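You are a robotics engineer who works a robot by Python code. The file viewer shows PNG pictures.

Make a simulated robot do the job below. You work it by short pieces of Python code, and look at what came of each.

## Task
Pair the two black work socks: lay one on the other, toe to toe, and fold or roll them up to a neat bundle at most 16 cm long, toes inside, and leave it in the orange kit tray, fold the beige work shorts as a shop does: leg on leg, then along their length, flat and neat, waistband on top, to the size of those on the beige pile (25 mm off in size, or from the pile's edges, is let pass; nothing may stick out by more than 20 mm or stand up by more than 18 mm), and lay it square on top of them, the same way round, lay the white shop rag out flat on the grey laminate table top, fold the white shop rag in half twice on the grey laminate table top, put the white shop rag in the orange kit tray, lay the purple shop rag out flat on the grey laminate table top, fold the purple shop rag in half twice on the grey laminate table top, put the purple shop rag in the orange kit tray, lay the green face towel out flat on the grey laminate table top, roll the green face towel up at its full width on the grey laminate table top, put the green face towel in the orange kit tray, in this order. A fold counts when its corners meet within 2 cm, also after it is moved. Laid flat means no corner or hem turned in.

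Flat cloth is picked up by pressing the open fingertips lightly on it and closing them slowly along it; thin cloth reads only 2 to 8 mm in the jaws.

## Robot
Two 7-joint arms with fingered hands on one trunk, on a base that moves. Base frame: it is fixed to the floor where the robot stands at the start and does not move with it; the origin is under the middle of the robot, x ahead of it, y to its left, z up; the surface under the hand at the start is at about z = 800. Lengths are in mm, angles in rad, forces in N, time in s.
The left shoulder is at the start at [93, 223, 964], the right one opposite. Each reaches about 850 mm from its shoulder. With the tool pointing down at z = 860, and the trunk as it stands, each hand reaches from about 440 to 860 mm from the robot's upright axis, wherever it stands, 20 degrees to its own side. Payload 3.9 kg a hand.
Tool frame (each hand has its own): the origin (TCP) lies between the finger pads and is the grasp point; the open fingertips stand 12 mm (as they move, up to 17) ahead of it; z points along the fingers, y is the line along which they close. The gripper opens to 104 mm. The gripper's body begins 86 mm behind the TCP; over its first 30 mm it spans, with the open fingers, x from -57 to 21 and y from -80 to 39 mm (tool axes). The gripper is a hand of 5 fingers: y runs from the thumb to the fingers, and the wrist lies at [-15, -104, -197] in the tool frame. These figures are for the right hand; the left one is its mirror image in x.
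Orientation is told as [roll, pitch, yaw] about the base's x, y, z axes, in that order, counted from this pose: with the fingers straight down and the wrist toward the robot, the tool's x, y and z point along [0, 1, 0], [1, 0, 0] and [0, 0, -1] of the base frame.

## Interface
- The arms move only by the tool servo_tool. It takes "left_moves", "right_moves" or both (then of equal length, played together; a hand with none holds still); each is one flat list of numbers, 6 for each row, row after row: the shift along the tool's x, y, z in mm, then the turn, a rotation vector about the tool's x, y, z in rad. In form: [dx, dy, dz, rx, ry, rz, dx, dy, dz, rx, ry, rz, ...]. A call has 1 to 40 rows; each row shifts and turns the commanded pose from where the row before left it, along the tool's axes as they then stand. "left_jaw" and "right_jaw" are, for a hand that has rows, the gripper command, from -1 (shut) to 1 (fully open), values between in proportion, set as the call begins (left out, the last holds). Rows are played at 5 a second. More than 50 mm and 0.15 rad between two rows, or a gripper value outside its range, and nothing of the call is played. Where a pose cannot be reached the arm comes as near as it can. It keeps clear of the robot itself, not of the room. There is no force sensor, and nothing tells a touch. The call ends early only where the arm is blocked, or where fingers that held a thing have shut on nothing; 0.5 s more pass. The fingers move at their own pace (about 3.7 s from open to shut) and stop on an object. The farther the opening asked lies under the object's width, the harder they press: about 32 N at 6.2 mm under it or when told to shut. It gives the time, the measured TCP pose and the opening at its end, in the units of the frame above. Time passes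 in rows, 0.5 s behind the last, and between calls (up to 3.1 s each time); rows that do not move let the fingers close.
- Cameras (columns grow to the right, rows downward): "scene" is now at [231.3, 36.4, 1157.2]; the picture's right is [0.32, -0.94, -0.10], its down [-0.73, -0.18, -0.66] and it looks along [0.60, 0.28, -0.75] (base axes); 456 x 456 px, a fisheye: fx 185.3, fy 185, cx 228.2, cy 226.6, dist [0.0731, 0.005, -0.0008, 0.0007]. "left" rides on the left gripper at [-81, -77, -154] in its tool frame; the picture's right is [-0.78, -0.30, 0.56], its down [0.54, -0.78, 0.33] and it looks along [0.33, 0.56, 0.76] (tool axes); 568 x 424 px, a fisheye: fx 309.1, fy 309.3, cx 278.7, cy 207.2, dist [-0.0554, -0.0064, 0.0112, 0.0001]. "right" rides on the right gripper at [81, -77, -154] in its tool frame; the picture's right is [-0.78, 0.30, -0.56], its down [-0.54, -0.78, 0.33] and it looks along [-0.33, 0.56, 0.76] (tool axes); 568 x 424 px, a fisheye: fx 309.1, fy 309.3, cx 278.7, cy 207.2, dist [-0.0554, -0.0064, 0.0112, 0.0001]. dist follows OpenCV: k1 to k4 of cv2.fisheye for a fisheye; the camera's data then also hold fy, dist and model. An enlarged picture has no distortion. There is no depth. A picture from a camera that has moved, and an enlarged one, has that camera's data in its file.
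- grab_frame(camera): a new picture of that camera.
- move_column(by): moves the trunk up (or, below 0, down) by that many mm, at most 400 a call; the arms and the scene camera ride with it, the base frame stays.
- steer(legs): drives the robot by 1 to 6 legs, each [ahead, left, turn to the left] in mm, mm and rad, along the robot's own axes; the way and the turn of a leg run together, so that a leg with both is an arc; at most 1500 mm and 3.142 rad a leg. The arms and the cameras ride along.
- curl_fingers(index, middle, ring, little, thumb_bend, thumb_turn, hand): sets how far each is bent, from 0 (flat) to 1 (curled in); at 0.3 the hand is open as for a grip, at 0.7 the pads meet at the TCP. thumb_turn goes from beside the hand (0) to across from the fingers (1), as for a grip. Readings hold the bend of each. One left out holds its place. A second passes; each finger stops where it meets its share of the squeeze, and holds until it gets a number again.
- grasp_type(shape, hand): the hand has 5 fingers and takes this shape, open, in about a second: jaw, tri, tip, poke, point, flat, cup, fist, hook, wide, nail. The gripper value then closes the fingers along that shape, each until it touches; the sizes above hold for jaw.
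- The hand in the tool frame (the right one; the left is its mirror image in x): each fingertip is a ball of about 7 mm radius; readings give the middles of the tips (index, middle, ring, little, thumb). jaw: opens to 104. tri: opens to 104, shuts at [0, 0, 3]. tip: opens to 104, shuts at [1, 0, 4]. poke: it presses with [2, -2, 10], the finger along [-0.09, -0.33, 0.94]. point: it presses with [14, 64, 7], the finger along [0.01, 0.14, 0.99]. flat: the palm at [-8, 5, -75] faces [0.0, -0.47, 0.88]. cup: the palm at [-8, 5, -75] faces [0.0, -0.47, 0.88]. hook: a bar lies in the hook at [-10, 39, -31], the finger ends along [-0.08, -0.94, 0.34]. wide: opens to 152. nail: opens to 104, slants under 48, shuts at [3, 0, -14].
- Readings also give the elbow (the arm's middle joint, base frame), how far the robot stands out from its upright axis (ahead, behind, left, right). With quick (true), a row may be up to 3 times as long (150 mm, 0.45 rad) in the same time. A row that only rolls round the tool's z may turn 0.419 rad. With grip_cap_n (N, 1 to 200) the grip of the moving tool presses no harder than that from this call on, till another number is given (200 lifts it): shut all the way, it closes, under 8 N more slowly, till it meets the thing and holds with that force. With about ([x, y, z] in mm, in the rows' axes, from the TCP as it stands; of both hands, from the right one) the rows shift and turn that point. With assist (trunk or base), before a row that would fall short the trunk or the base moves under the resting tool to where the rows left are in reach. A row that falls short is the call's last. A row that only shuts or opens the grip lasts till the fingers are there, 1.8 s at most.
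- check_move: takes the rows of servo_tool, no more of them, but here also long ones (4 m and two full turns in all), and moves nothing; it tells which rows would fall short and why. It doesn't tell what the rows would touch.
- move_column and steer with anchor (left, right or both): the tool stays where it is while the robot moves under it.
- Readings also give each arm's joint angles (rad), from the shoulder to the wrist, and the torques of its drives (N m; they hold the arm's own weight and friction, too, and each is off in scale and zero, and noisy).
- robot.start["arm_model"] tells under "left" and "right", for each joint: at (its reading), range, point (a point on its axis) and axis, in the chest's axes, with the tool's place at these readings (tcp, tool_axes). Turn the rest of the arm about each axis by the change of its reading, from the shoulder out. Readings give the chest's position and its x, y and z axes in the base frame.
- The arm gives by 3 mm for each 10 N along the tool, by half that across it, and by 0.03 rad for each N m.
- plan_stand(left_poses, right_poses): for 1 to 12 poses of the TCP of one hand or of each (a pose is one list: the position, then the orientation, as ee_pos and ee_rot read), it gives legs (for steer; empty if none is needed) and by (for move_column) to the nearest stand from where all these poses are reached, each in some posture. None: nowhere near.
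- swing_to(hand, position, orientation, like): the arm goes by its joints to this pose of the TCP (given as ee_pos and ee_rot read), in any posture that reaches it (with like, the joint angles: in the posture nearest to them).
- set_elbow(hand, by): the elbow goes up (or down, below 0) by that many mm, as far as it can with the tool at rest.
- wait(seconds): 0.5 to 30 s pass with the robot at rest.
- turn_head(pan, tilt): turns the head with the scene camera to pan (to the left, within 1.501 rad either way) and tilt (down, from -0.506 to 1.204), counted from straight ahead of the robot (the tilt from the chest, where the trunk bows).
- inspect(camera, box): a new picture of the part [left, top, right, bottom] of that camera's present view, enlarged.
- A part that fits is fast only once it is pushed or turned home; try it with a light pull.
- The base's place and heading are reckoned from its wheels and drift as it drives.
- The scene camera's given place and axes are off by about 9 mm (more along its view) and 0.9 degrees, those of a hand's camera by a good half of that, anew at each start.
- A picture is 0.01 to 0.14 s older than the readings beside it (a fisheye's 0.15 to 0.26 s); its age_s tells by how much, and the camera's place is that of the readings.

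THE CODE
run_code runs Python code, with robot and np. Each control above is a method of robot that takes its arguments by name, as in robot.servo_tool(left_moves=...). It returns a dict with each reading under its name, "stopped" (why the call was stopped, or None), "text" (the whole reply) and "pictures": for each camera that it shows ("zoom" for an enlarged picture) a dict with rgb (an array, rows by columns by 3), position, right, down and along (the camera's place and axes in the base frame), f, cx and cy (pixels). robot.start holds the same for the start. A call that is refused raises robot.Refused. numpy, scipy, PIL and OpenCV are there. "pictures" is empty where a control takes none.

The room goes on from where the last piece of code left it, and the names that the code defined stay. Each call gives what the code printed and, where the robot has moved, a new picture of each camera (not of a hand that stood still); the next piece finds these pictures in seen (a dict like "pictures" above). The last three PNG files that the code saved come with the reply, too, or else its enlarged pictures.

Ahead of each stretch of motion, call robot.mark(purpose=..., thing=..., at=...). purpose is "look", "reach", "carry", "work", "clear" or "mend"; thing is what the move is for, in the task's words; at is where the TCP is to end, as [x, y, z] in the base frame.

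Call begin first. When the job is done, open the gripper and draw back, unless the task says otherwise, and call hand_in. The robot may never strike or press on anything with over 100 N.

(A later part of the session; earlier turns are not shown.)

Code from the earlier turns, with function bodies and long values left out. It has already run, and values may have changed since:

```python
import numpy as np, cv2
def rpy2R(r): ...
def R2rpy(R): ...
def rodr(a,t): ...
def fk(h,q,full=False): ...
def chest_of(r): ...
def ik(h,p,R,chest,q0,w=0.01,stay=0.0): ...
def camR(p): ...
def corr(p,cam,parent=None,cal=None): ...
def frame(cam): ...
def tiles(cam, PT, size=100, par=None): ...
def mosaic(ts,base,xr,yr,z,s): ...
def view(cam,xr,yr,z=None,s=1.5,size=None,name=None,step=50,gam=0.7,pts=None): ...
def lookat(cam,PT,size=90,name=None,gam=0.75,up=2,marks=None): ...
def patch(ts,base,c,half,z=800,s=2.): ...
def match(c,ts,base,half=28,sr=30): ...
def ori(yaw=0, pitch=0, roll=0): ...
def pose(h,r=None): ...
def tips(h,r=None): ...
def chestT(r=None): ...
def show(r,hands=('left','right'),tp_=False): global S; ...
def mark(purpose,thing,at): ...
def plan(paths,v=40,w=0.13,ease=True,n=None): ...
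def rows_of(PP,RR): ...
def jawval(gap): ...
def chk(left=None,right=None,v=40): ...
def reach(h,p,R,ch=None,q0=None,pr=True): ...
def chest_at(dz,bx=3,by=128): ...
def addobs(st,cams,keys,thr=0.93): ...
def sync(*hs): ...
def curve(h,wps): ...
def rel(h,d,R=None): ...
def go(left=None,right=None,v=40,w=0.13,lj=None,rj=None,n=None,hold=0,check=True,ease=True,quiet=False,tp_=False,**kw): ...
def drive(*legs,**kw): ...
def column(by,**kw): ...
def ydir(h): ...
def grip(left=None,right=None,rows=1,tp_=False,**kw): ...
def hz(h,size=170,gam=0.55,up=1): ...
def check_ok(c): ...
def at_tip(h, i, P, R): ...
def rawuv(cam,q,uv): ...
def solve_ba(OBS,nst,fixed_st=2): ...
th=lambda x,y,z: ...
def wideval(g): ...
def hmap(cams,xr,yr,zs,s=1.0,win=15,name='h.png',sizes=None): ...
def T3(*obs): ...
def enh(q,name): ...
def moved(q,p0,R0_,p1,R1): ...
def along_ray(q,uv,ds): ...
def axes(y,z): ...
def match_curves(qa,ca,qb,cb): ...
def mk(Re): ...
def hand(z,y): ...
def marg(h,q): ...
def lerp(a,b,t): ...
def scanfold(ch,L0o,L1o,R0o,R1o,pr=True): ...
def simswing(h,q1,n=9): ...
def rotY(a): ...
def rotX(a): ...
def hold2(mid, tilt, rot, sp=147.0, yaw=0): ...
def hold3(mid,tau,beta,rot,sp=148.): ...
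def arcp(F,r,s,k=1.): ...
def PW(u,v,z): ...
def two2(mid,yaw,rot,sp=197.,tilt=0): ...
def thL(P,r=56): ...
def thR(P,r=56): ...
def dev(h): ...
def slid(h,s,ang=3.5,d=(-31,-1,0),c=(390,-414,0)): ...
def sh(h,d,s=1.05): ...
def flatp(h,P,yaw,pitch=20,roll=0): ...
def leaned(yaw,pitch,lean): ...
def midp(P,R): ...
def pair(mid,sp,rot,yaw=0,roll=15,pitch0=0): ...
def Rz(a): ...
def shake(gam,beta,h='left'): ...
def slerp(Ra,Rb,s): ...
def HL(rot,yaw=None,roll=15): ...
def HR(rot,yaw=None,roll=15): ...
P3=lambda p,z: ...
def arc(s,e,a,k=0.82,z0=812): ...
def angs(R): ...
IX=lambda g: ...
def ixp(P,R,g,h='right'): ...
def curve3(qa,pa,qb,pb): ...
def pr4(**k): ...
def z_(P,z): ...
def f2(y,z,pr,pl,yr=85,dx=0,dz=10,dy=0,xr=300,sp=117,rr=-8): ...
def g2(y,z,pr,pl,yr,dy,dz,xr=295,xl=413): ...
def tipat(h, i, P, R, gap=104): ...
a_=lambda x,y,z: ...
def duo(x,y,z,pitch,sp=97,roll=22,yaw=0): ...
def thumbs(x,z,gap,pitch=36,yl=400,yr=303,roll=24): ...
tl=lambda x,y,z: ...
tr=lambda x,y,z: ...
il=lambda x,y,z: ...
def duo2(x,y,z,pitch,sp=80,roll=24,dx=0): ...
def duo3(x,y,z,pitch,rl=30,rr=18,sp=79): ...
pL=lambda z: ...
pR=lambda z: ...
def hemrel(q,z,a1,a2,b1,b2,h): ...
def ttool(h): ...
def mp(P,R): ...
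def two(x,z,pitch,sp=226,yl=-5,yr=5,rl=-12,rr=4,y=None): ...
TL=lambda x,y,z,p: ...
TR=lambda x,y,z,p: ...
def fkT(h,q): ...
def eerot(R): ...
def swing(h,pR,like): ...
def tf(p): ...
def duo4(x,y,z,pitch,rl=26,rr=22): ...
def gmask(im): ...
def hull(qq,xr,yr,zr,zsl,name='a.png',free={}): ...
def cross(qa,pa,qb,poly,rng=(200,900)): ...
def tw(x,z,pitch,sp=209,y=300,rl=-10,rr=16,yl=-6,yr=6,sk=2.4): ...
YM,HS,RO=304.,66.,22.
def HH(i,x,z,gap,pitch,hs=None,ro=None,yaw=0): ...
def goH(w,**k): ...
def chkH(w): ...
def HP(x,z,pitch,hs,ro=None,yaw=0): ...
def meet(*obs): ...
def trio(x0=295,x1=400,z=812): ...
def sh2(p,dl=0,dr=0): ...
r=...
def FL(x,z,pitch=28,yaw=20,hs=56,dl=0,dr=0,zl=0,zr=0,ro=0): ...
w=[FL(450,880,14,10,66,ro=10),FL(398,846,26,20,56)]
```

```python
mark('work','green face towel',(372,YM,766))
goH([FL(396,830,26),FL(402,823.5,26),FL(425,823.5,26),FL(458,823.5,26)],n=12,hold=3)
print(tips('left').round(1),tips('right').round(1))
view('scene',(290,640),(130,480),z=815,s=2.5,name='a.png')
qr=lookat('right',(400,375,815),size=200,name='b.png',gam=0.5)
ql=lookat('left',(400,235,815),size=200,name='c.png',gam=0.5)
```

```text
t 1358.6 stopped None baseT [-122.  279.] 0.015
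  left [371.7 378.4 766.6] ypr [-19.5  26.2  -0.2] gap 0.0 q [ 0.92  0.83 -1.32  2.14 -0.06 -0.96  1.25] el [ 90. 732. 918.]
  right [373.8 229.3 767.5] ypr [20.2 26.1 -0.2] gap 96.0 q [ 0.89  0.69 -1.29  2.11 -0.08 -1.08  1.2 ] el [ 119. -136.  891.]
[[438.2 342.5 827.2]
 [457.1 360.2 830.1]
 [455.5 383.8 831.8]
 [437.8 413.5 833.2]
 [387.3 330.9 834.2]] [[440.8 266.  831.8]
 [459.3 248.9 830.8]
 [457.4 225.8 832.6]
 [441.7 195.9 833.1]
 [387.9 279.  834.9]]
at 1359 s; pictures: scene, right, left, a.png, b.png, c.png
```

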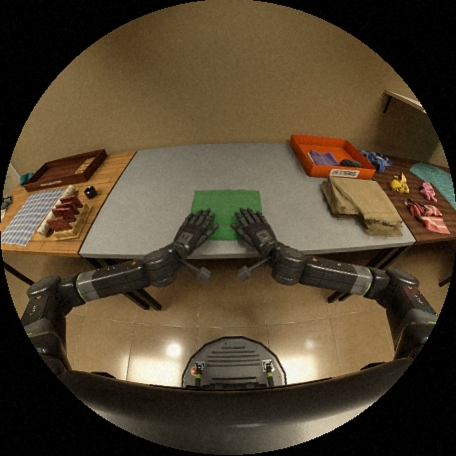

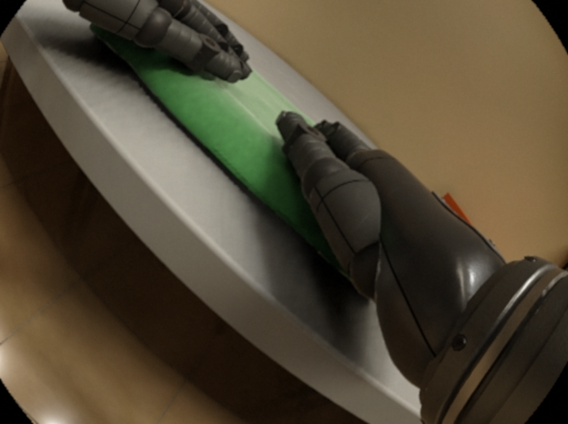

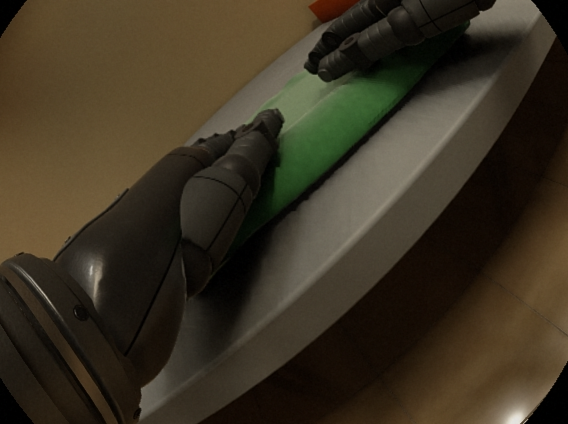

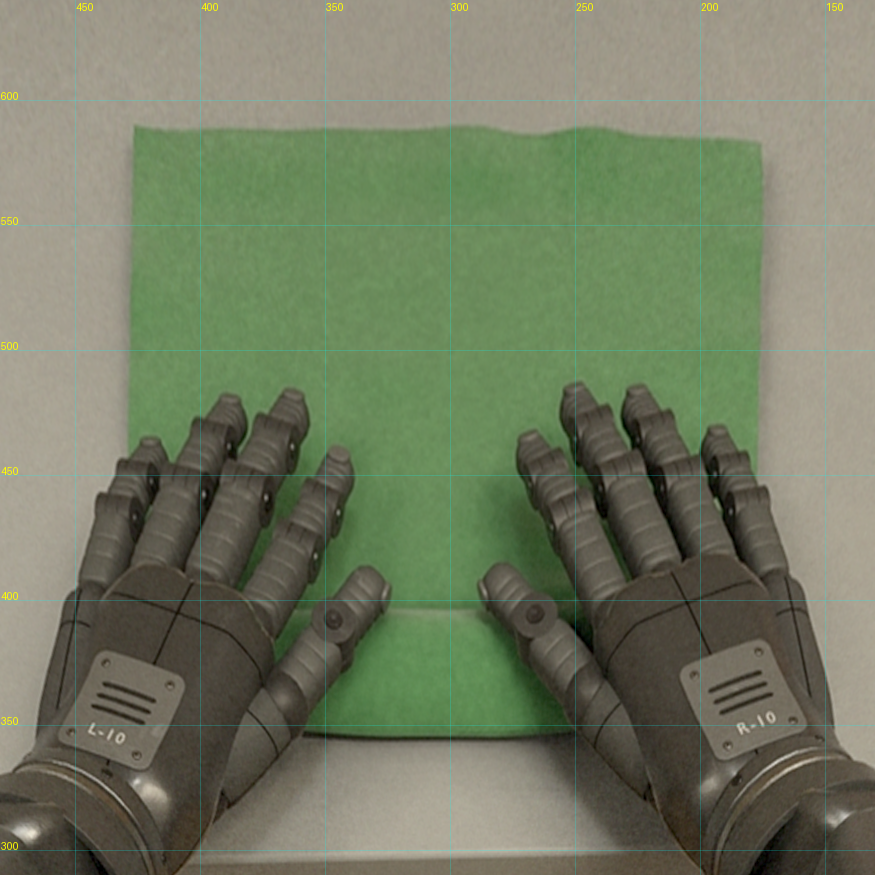

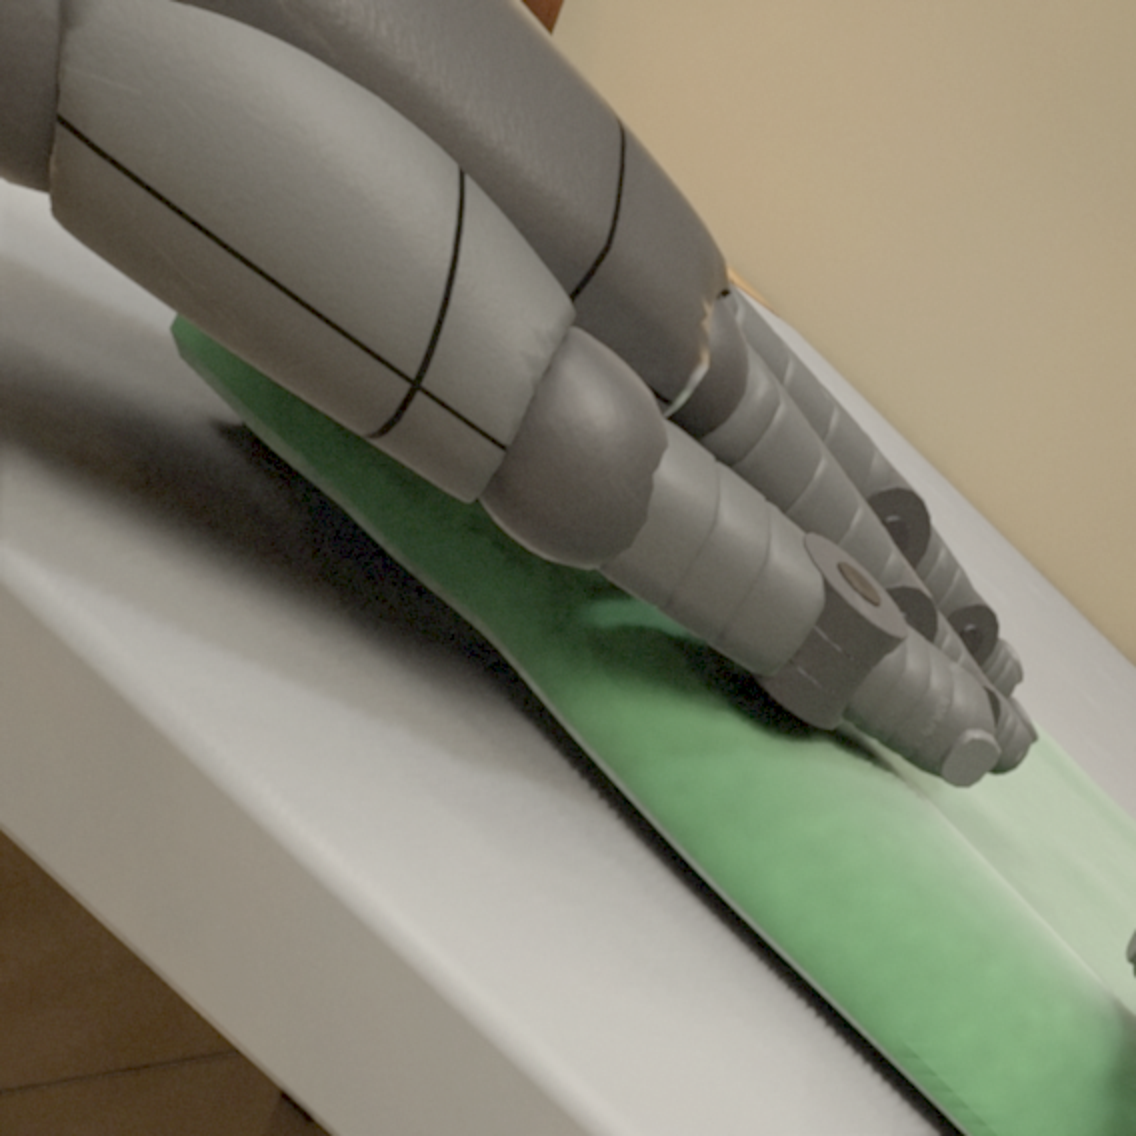

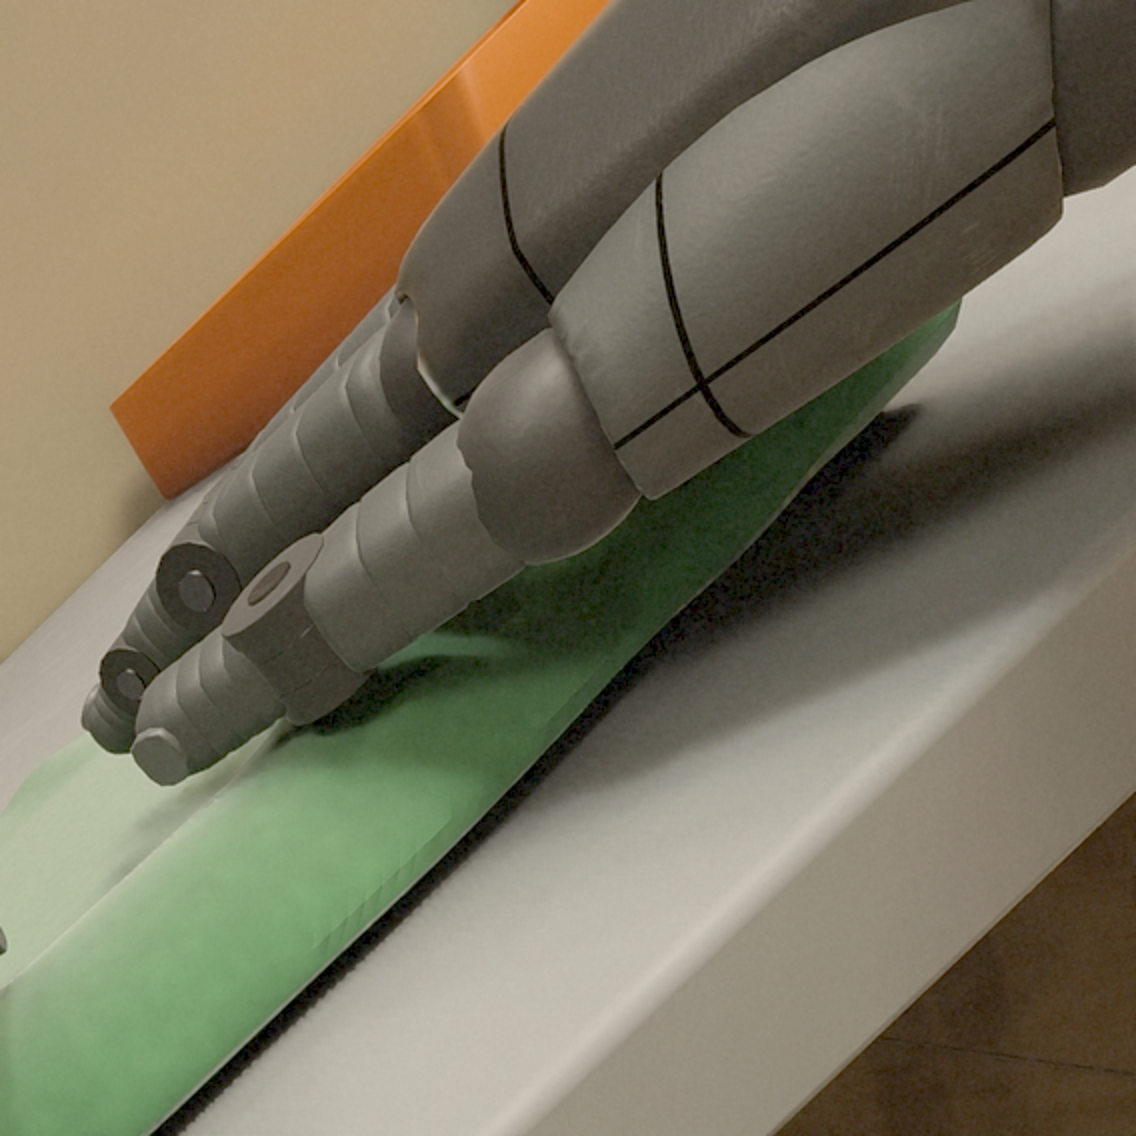

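```python
mark('work','green face towel',(360,YM,765))
goH([FL(452,834,25),FL(415,838,23),FL(397,830,22),FL(397,818,22,zl=1.5)],n=8,quiet=True)
goH([FL(440,818,22,zl=1.5)],n=8,hold=3)
print(tips('left').round(1),tips('right').round(1))
view('scene',(290,640),(130,480),z=815,s=2.5,name='a.png')
qr=lookat('right',(400,375,815),size=200,name='b.png',gam=0.5)
ql=lookat('left',(400,235,815),size=200,name='c.png',gam=0.5)
```

```text
t 1363.1 stopped None baseT [-122.  279.] 0.015
  left [350.3 379.8 768.4] ypr [-19.8  22.3  -0.1] gap 0.0 q [ 0.94  0.85 -1.34  2.2   0.04 -1.03  1.21] el [ 90. 737. 924.]
  right [352.8 228.3 768.2] ypr [20.1 22.4  0. ] gap 96.0 q [ 0.89  0.69 -1.29  2.17 -0.   -1.16  1.17] el [ 118. -138.  892.]
[[420.3 342.2 823.8]
 [439.5 359.7 825.9]
 [438.  383.2 828.3]
 [420.7 413.  831.6]
 [369.8 330.5 833.7]] [[423.6 266.2 827.6]
 [442.  249.1 825.8]
 [440.2 225.9 828.1]
 [424.5 196.1 830.1]
 [371.  279.3 833.7]]
at 1363 s; pictures: scene, right, left, a.png, b.png, c.png
```

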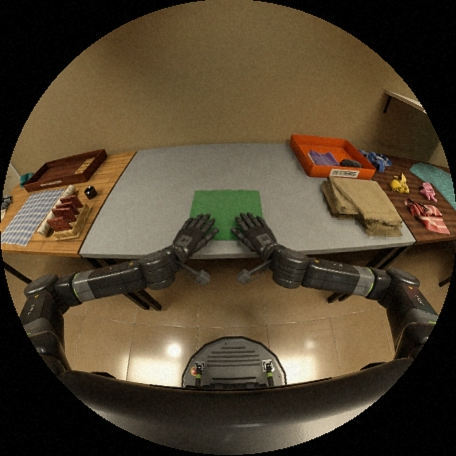

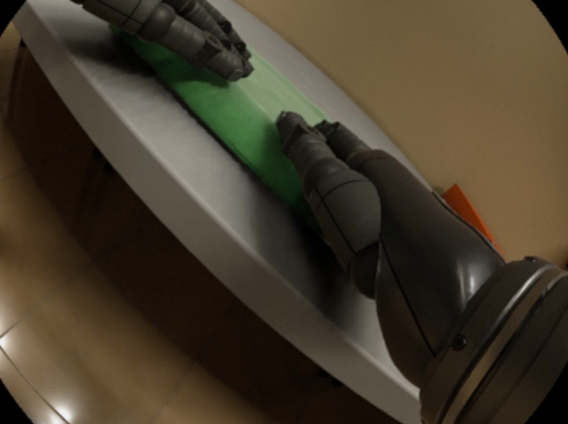

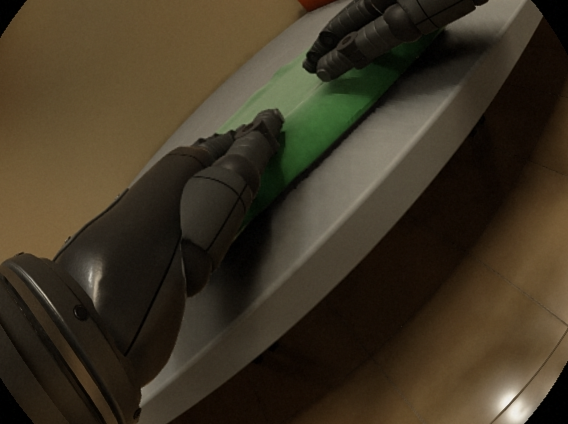

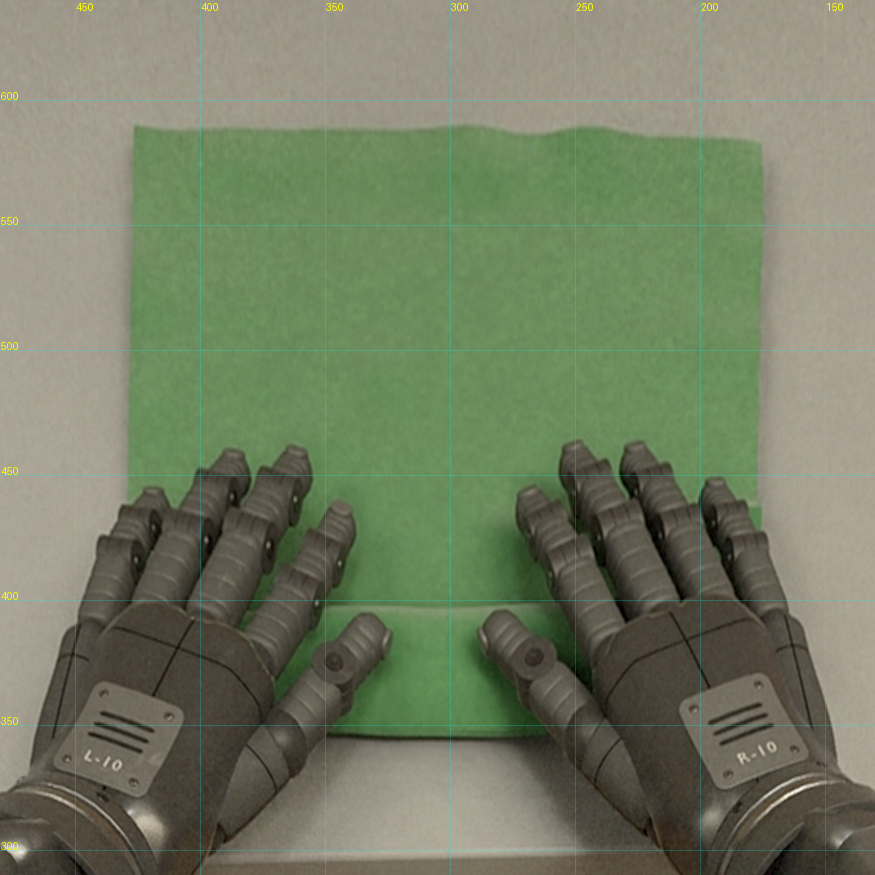

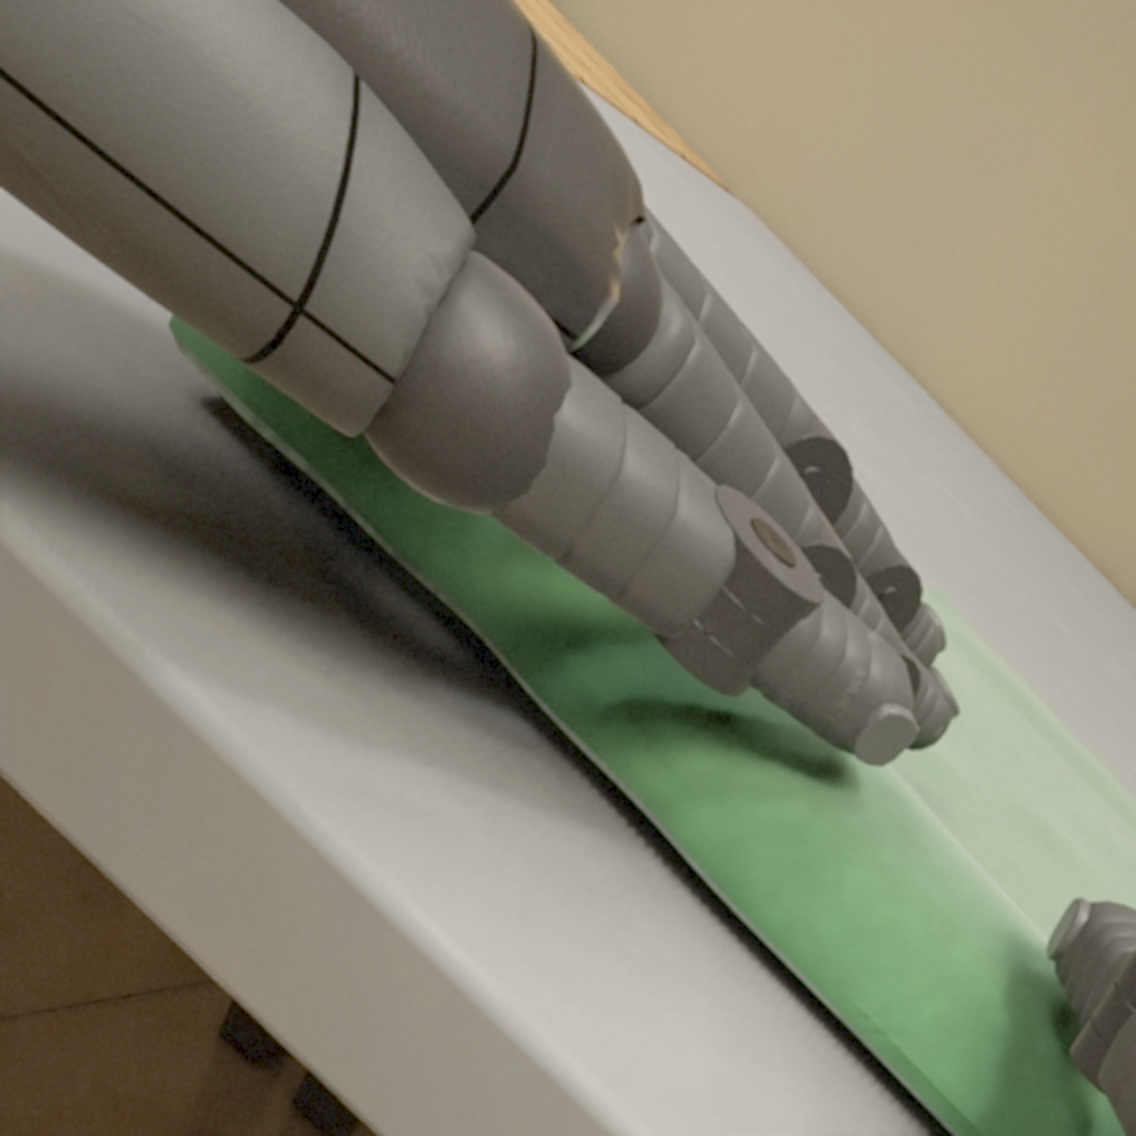

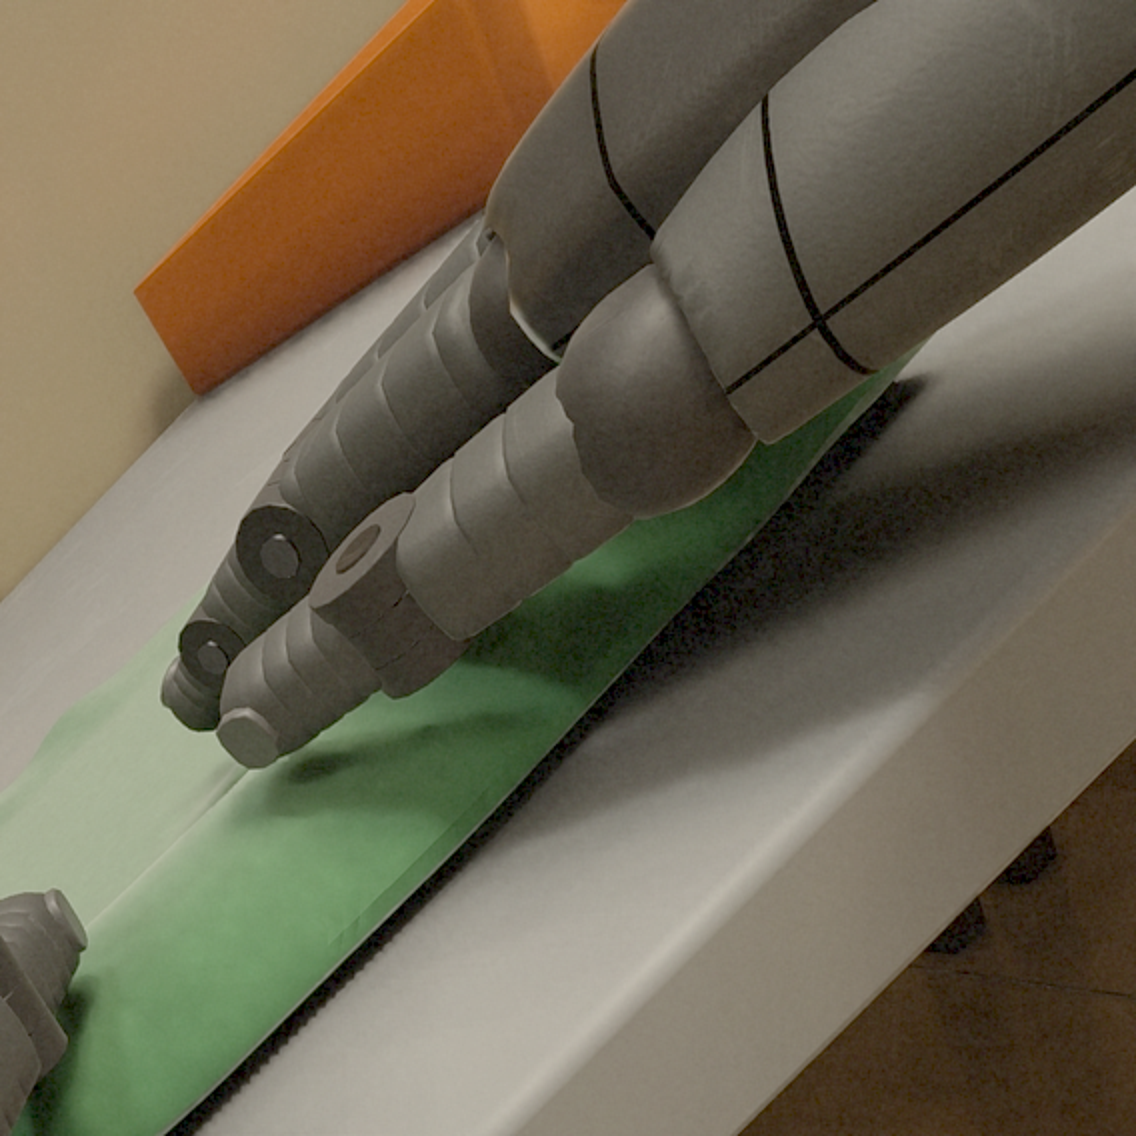

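```python
HS=72.
mark('mend','green face towel',(362,YM,872))
a=FL(440,850,24)
goH([a,HP(362,872,28,HS)],n=9,hold=1,quiet=True)
for h in ('left','right'): robot.grasp_type(shape='tip',hand=h)
sync()
trio(320,425,812)
```

```text
at 1367 s; pictures: scene, right, left, a.png, b.png, c.png
```

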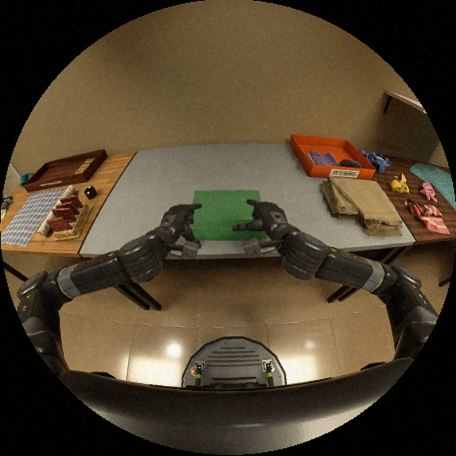

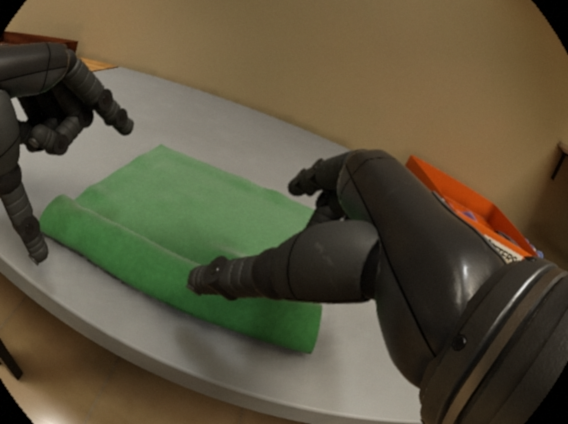

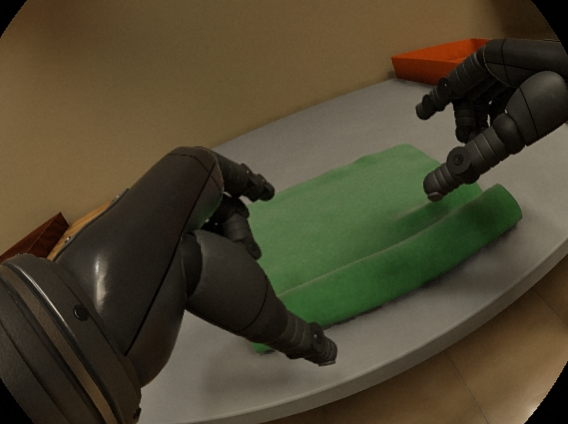

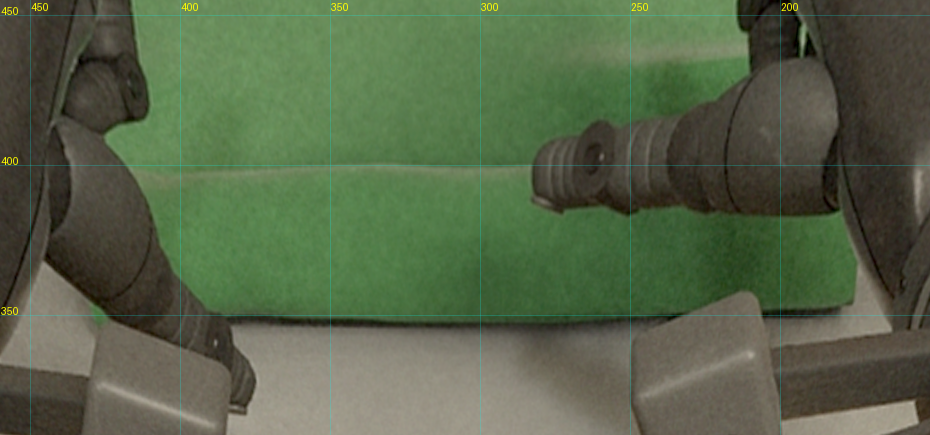

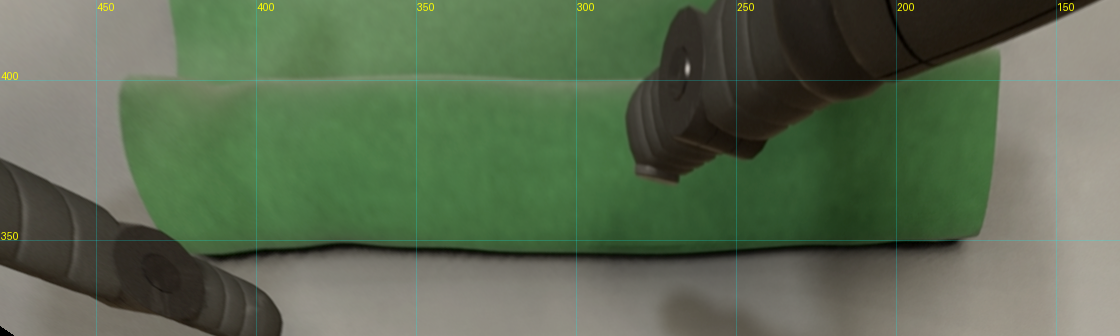

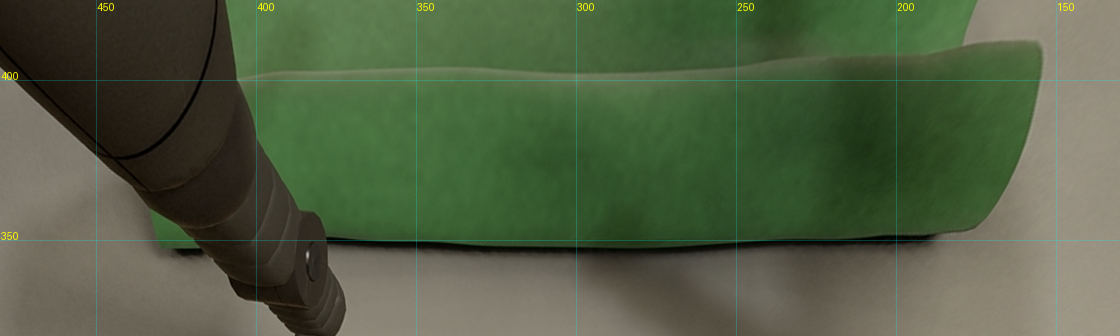

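```python
def grab(xr,span,ztop,pitch=20,hs=72,dl=0,dr=0,pre=None,n=8,fwd=0.45,zP=817):
    # thumb behind the rear edge xr, index on the front top; then close
    d=(span-3+9)/np.cos(np.radians(pitch)); gap=d-15
    w=(pre or [])+[sh2(HH(4,xr-13,826,gap,pitch+2,hs),dl,dr),sh2(HH(4,xr-9,809.5,gap,pitch,hs),dl,dr)]
    goH(w,n=n,lj=jawval(gap),rj=jawval(gap),hold=1,quiet=True,grip_cap_n=200)
    print('open',gap,tips('left')[[0,4]].round(1).tolist(),tips('right')[[0,4]].round(1).tolist())
    xp=xr+fwd*span
    goH([sh2(HP(xp,zP,pitch,hs),dl,dr)],n=4,lj=-1,rj=-1,hold=4,quiet=True,grip_cap_n=5)
    print('shut',tips('left')[[0,4]].round(1).tolist(),tips('right')[[0,4]].round(1).tolist())
    return xp
mark('work','green face towel',(368,YM,820))
xp=grab(353,43,824,pre=[HP(360,862,26,72)],n=12)
trio(320,425,815)
```

```text
open 37.144710851319694 [[389.7, 376.6, 827.1], [342.6, 375.9, 810.7]] [[393.8, 232.4, 827.1], [344.6, 231.9, 811.4]]
shut [[374.1, 373.8, 818.8], [358.0, 374.3, 811.8]] [[377.5, 234.7, 819.5], [359.3, 231.0, 811.4]]
at 1373 s; pictures: scene, right, left, a.png, b.png, c.png
```

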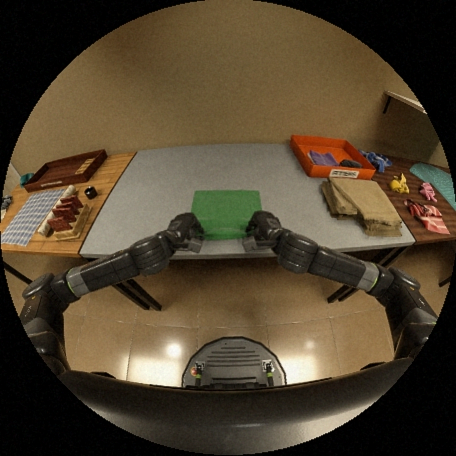

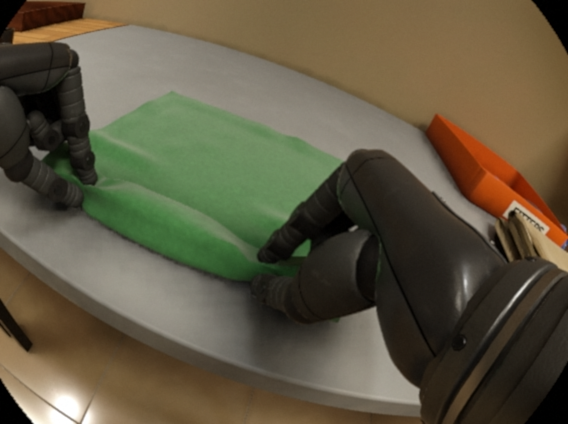

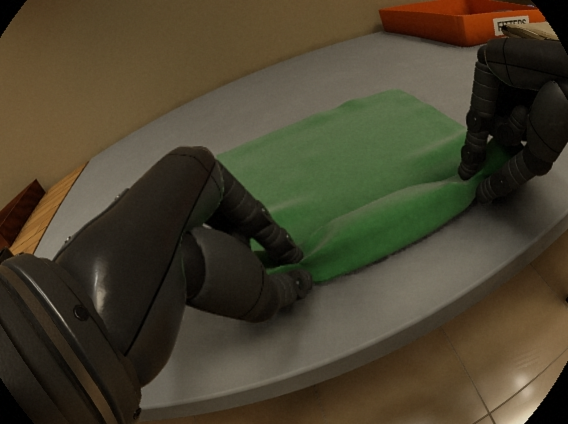

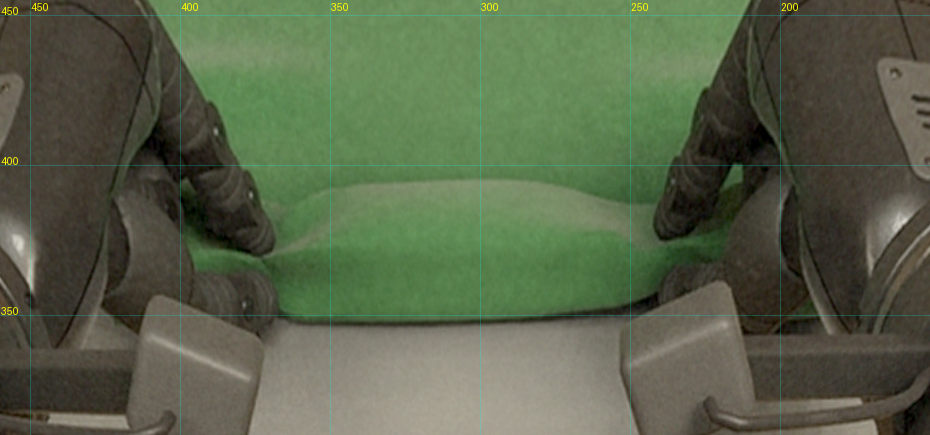

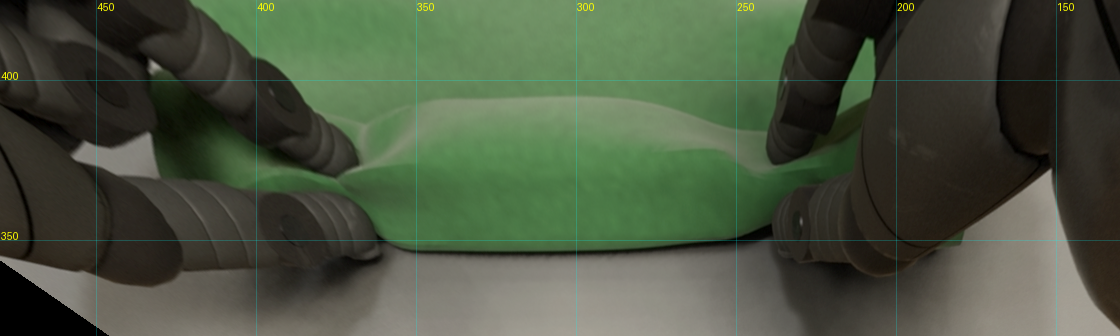

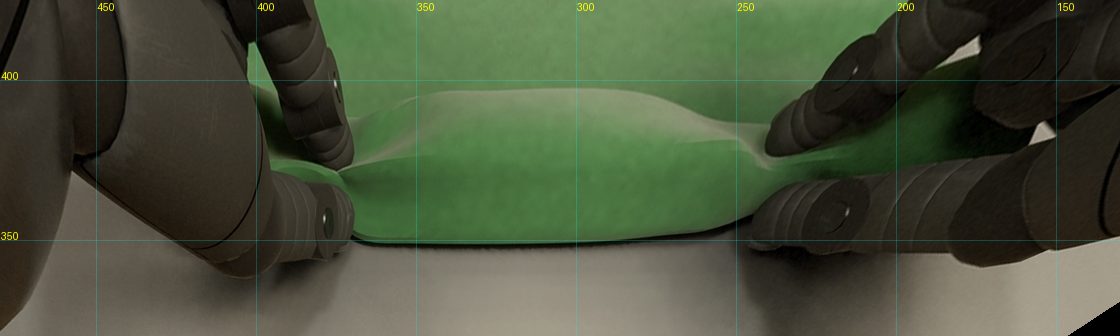

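```python
mark('work','green face towel',(398,YM,832))
goH([HP(371,826,5,72.5),HP(382,833,-14,73.5),HP(396,831,-36,74)],n=12,hold=3)
print(tips('left')[[0,4]],tips('right')[[0,4]])
trio(345,450,818)
```

```text
t 1376.5 stopped None baseT [-122.  279.] 0.015
  left [395.4 378.2 833.8] ypr [ -0.4 -35.9 -21.2] gap 0.0 q [ 1.34  0.56 -1.13  1.48  1.41 -1.52  1.03] el [193. 664. 987.]
  right [399.  229.1 834. ] ypr [  0.5 -35.8  21.3] gap 0.0 q [ 1.24  0.42 -0.97  1.46  1.25 -1.63  1.09] el [211. -62. 956.]
[[396.56 375.52 829.3 ]
 [381.64 377.16 838.86]] [[400.   232.52 829.74]
 [384.13 229.06 839.49]]
at 1377 s; pictures: scene, right, left, a.png, b.png, c.png
```

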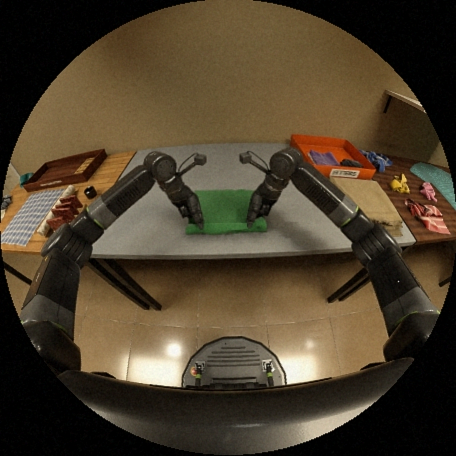

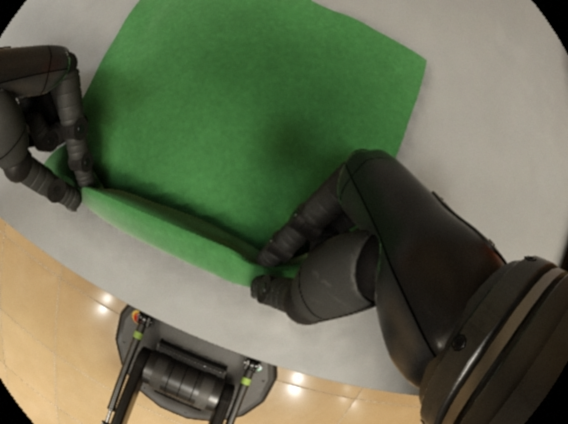

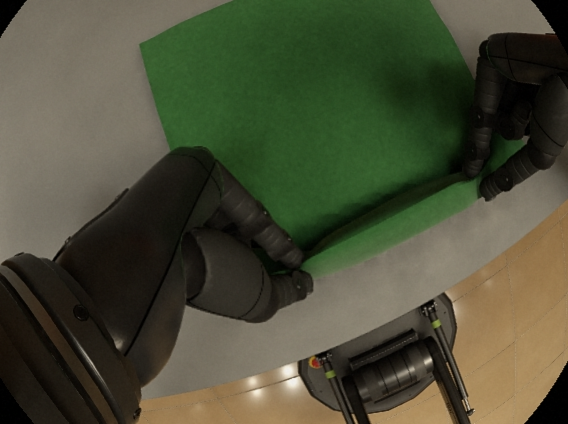

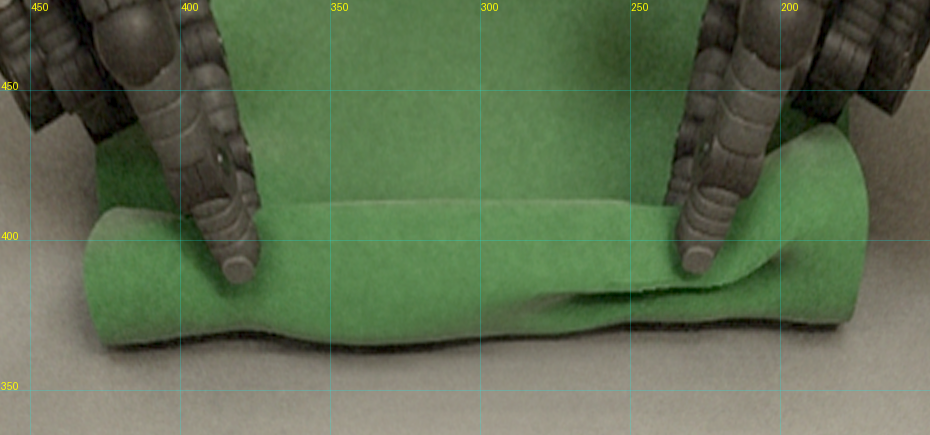

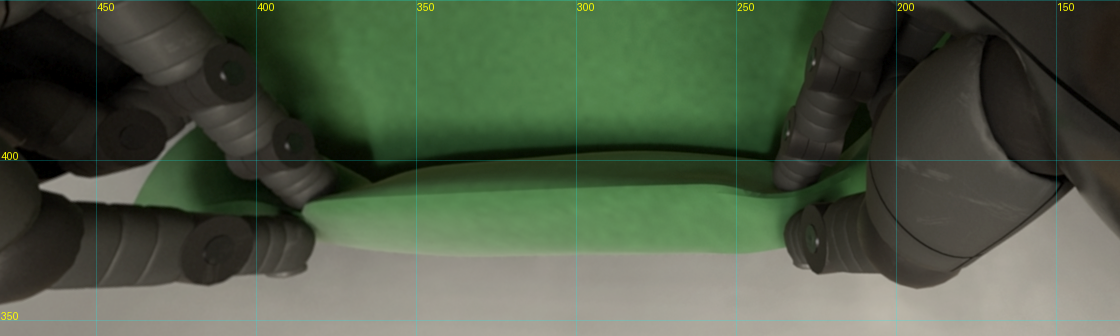

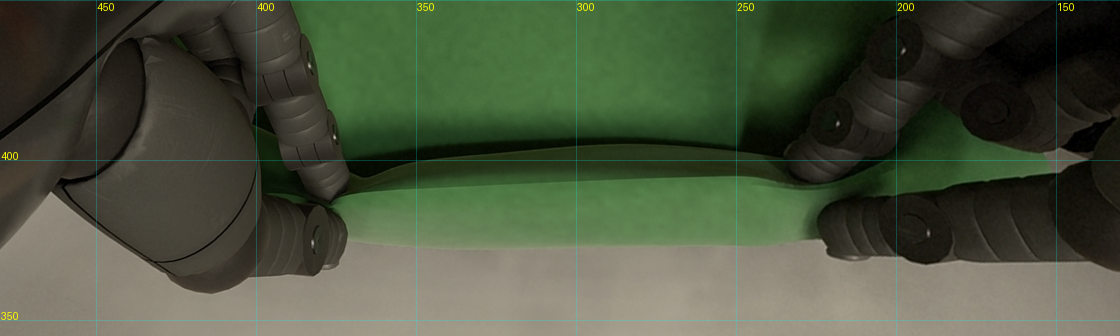

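```python
qr=lookat('right',(395,390,820),size=150,name='b.png',gam=0.5)
ql=lookat('left',(400,210,820),size=150,name='c.png',gam=0.5)
qs=lookat('scene',(395,304,820),size=100,name='a.png',gam=0.6)
```

```text
at 1377 s; pictures: b.png, c.png, a.png
```

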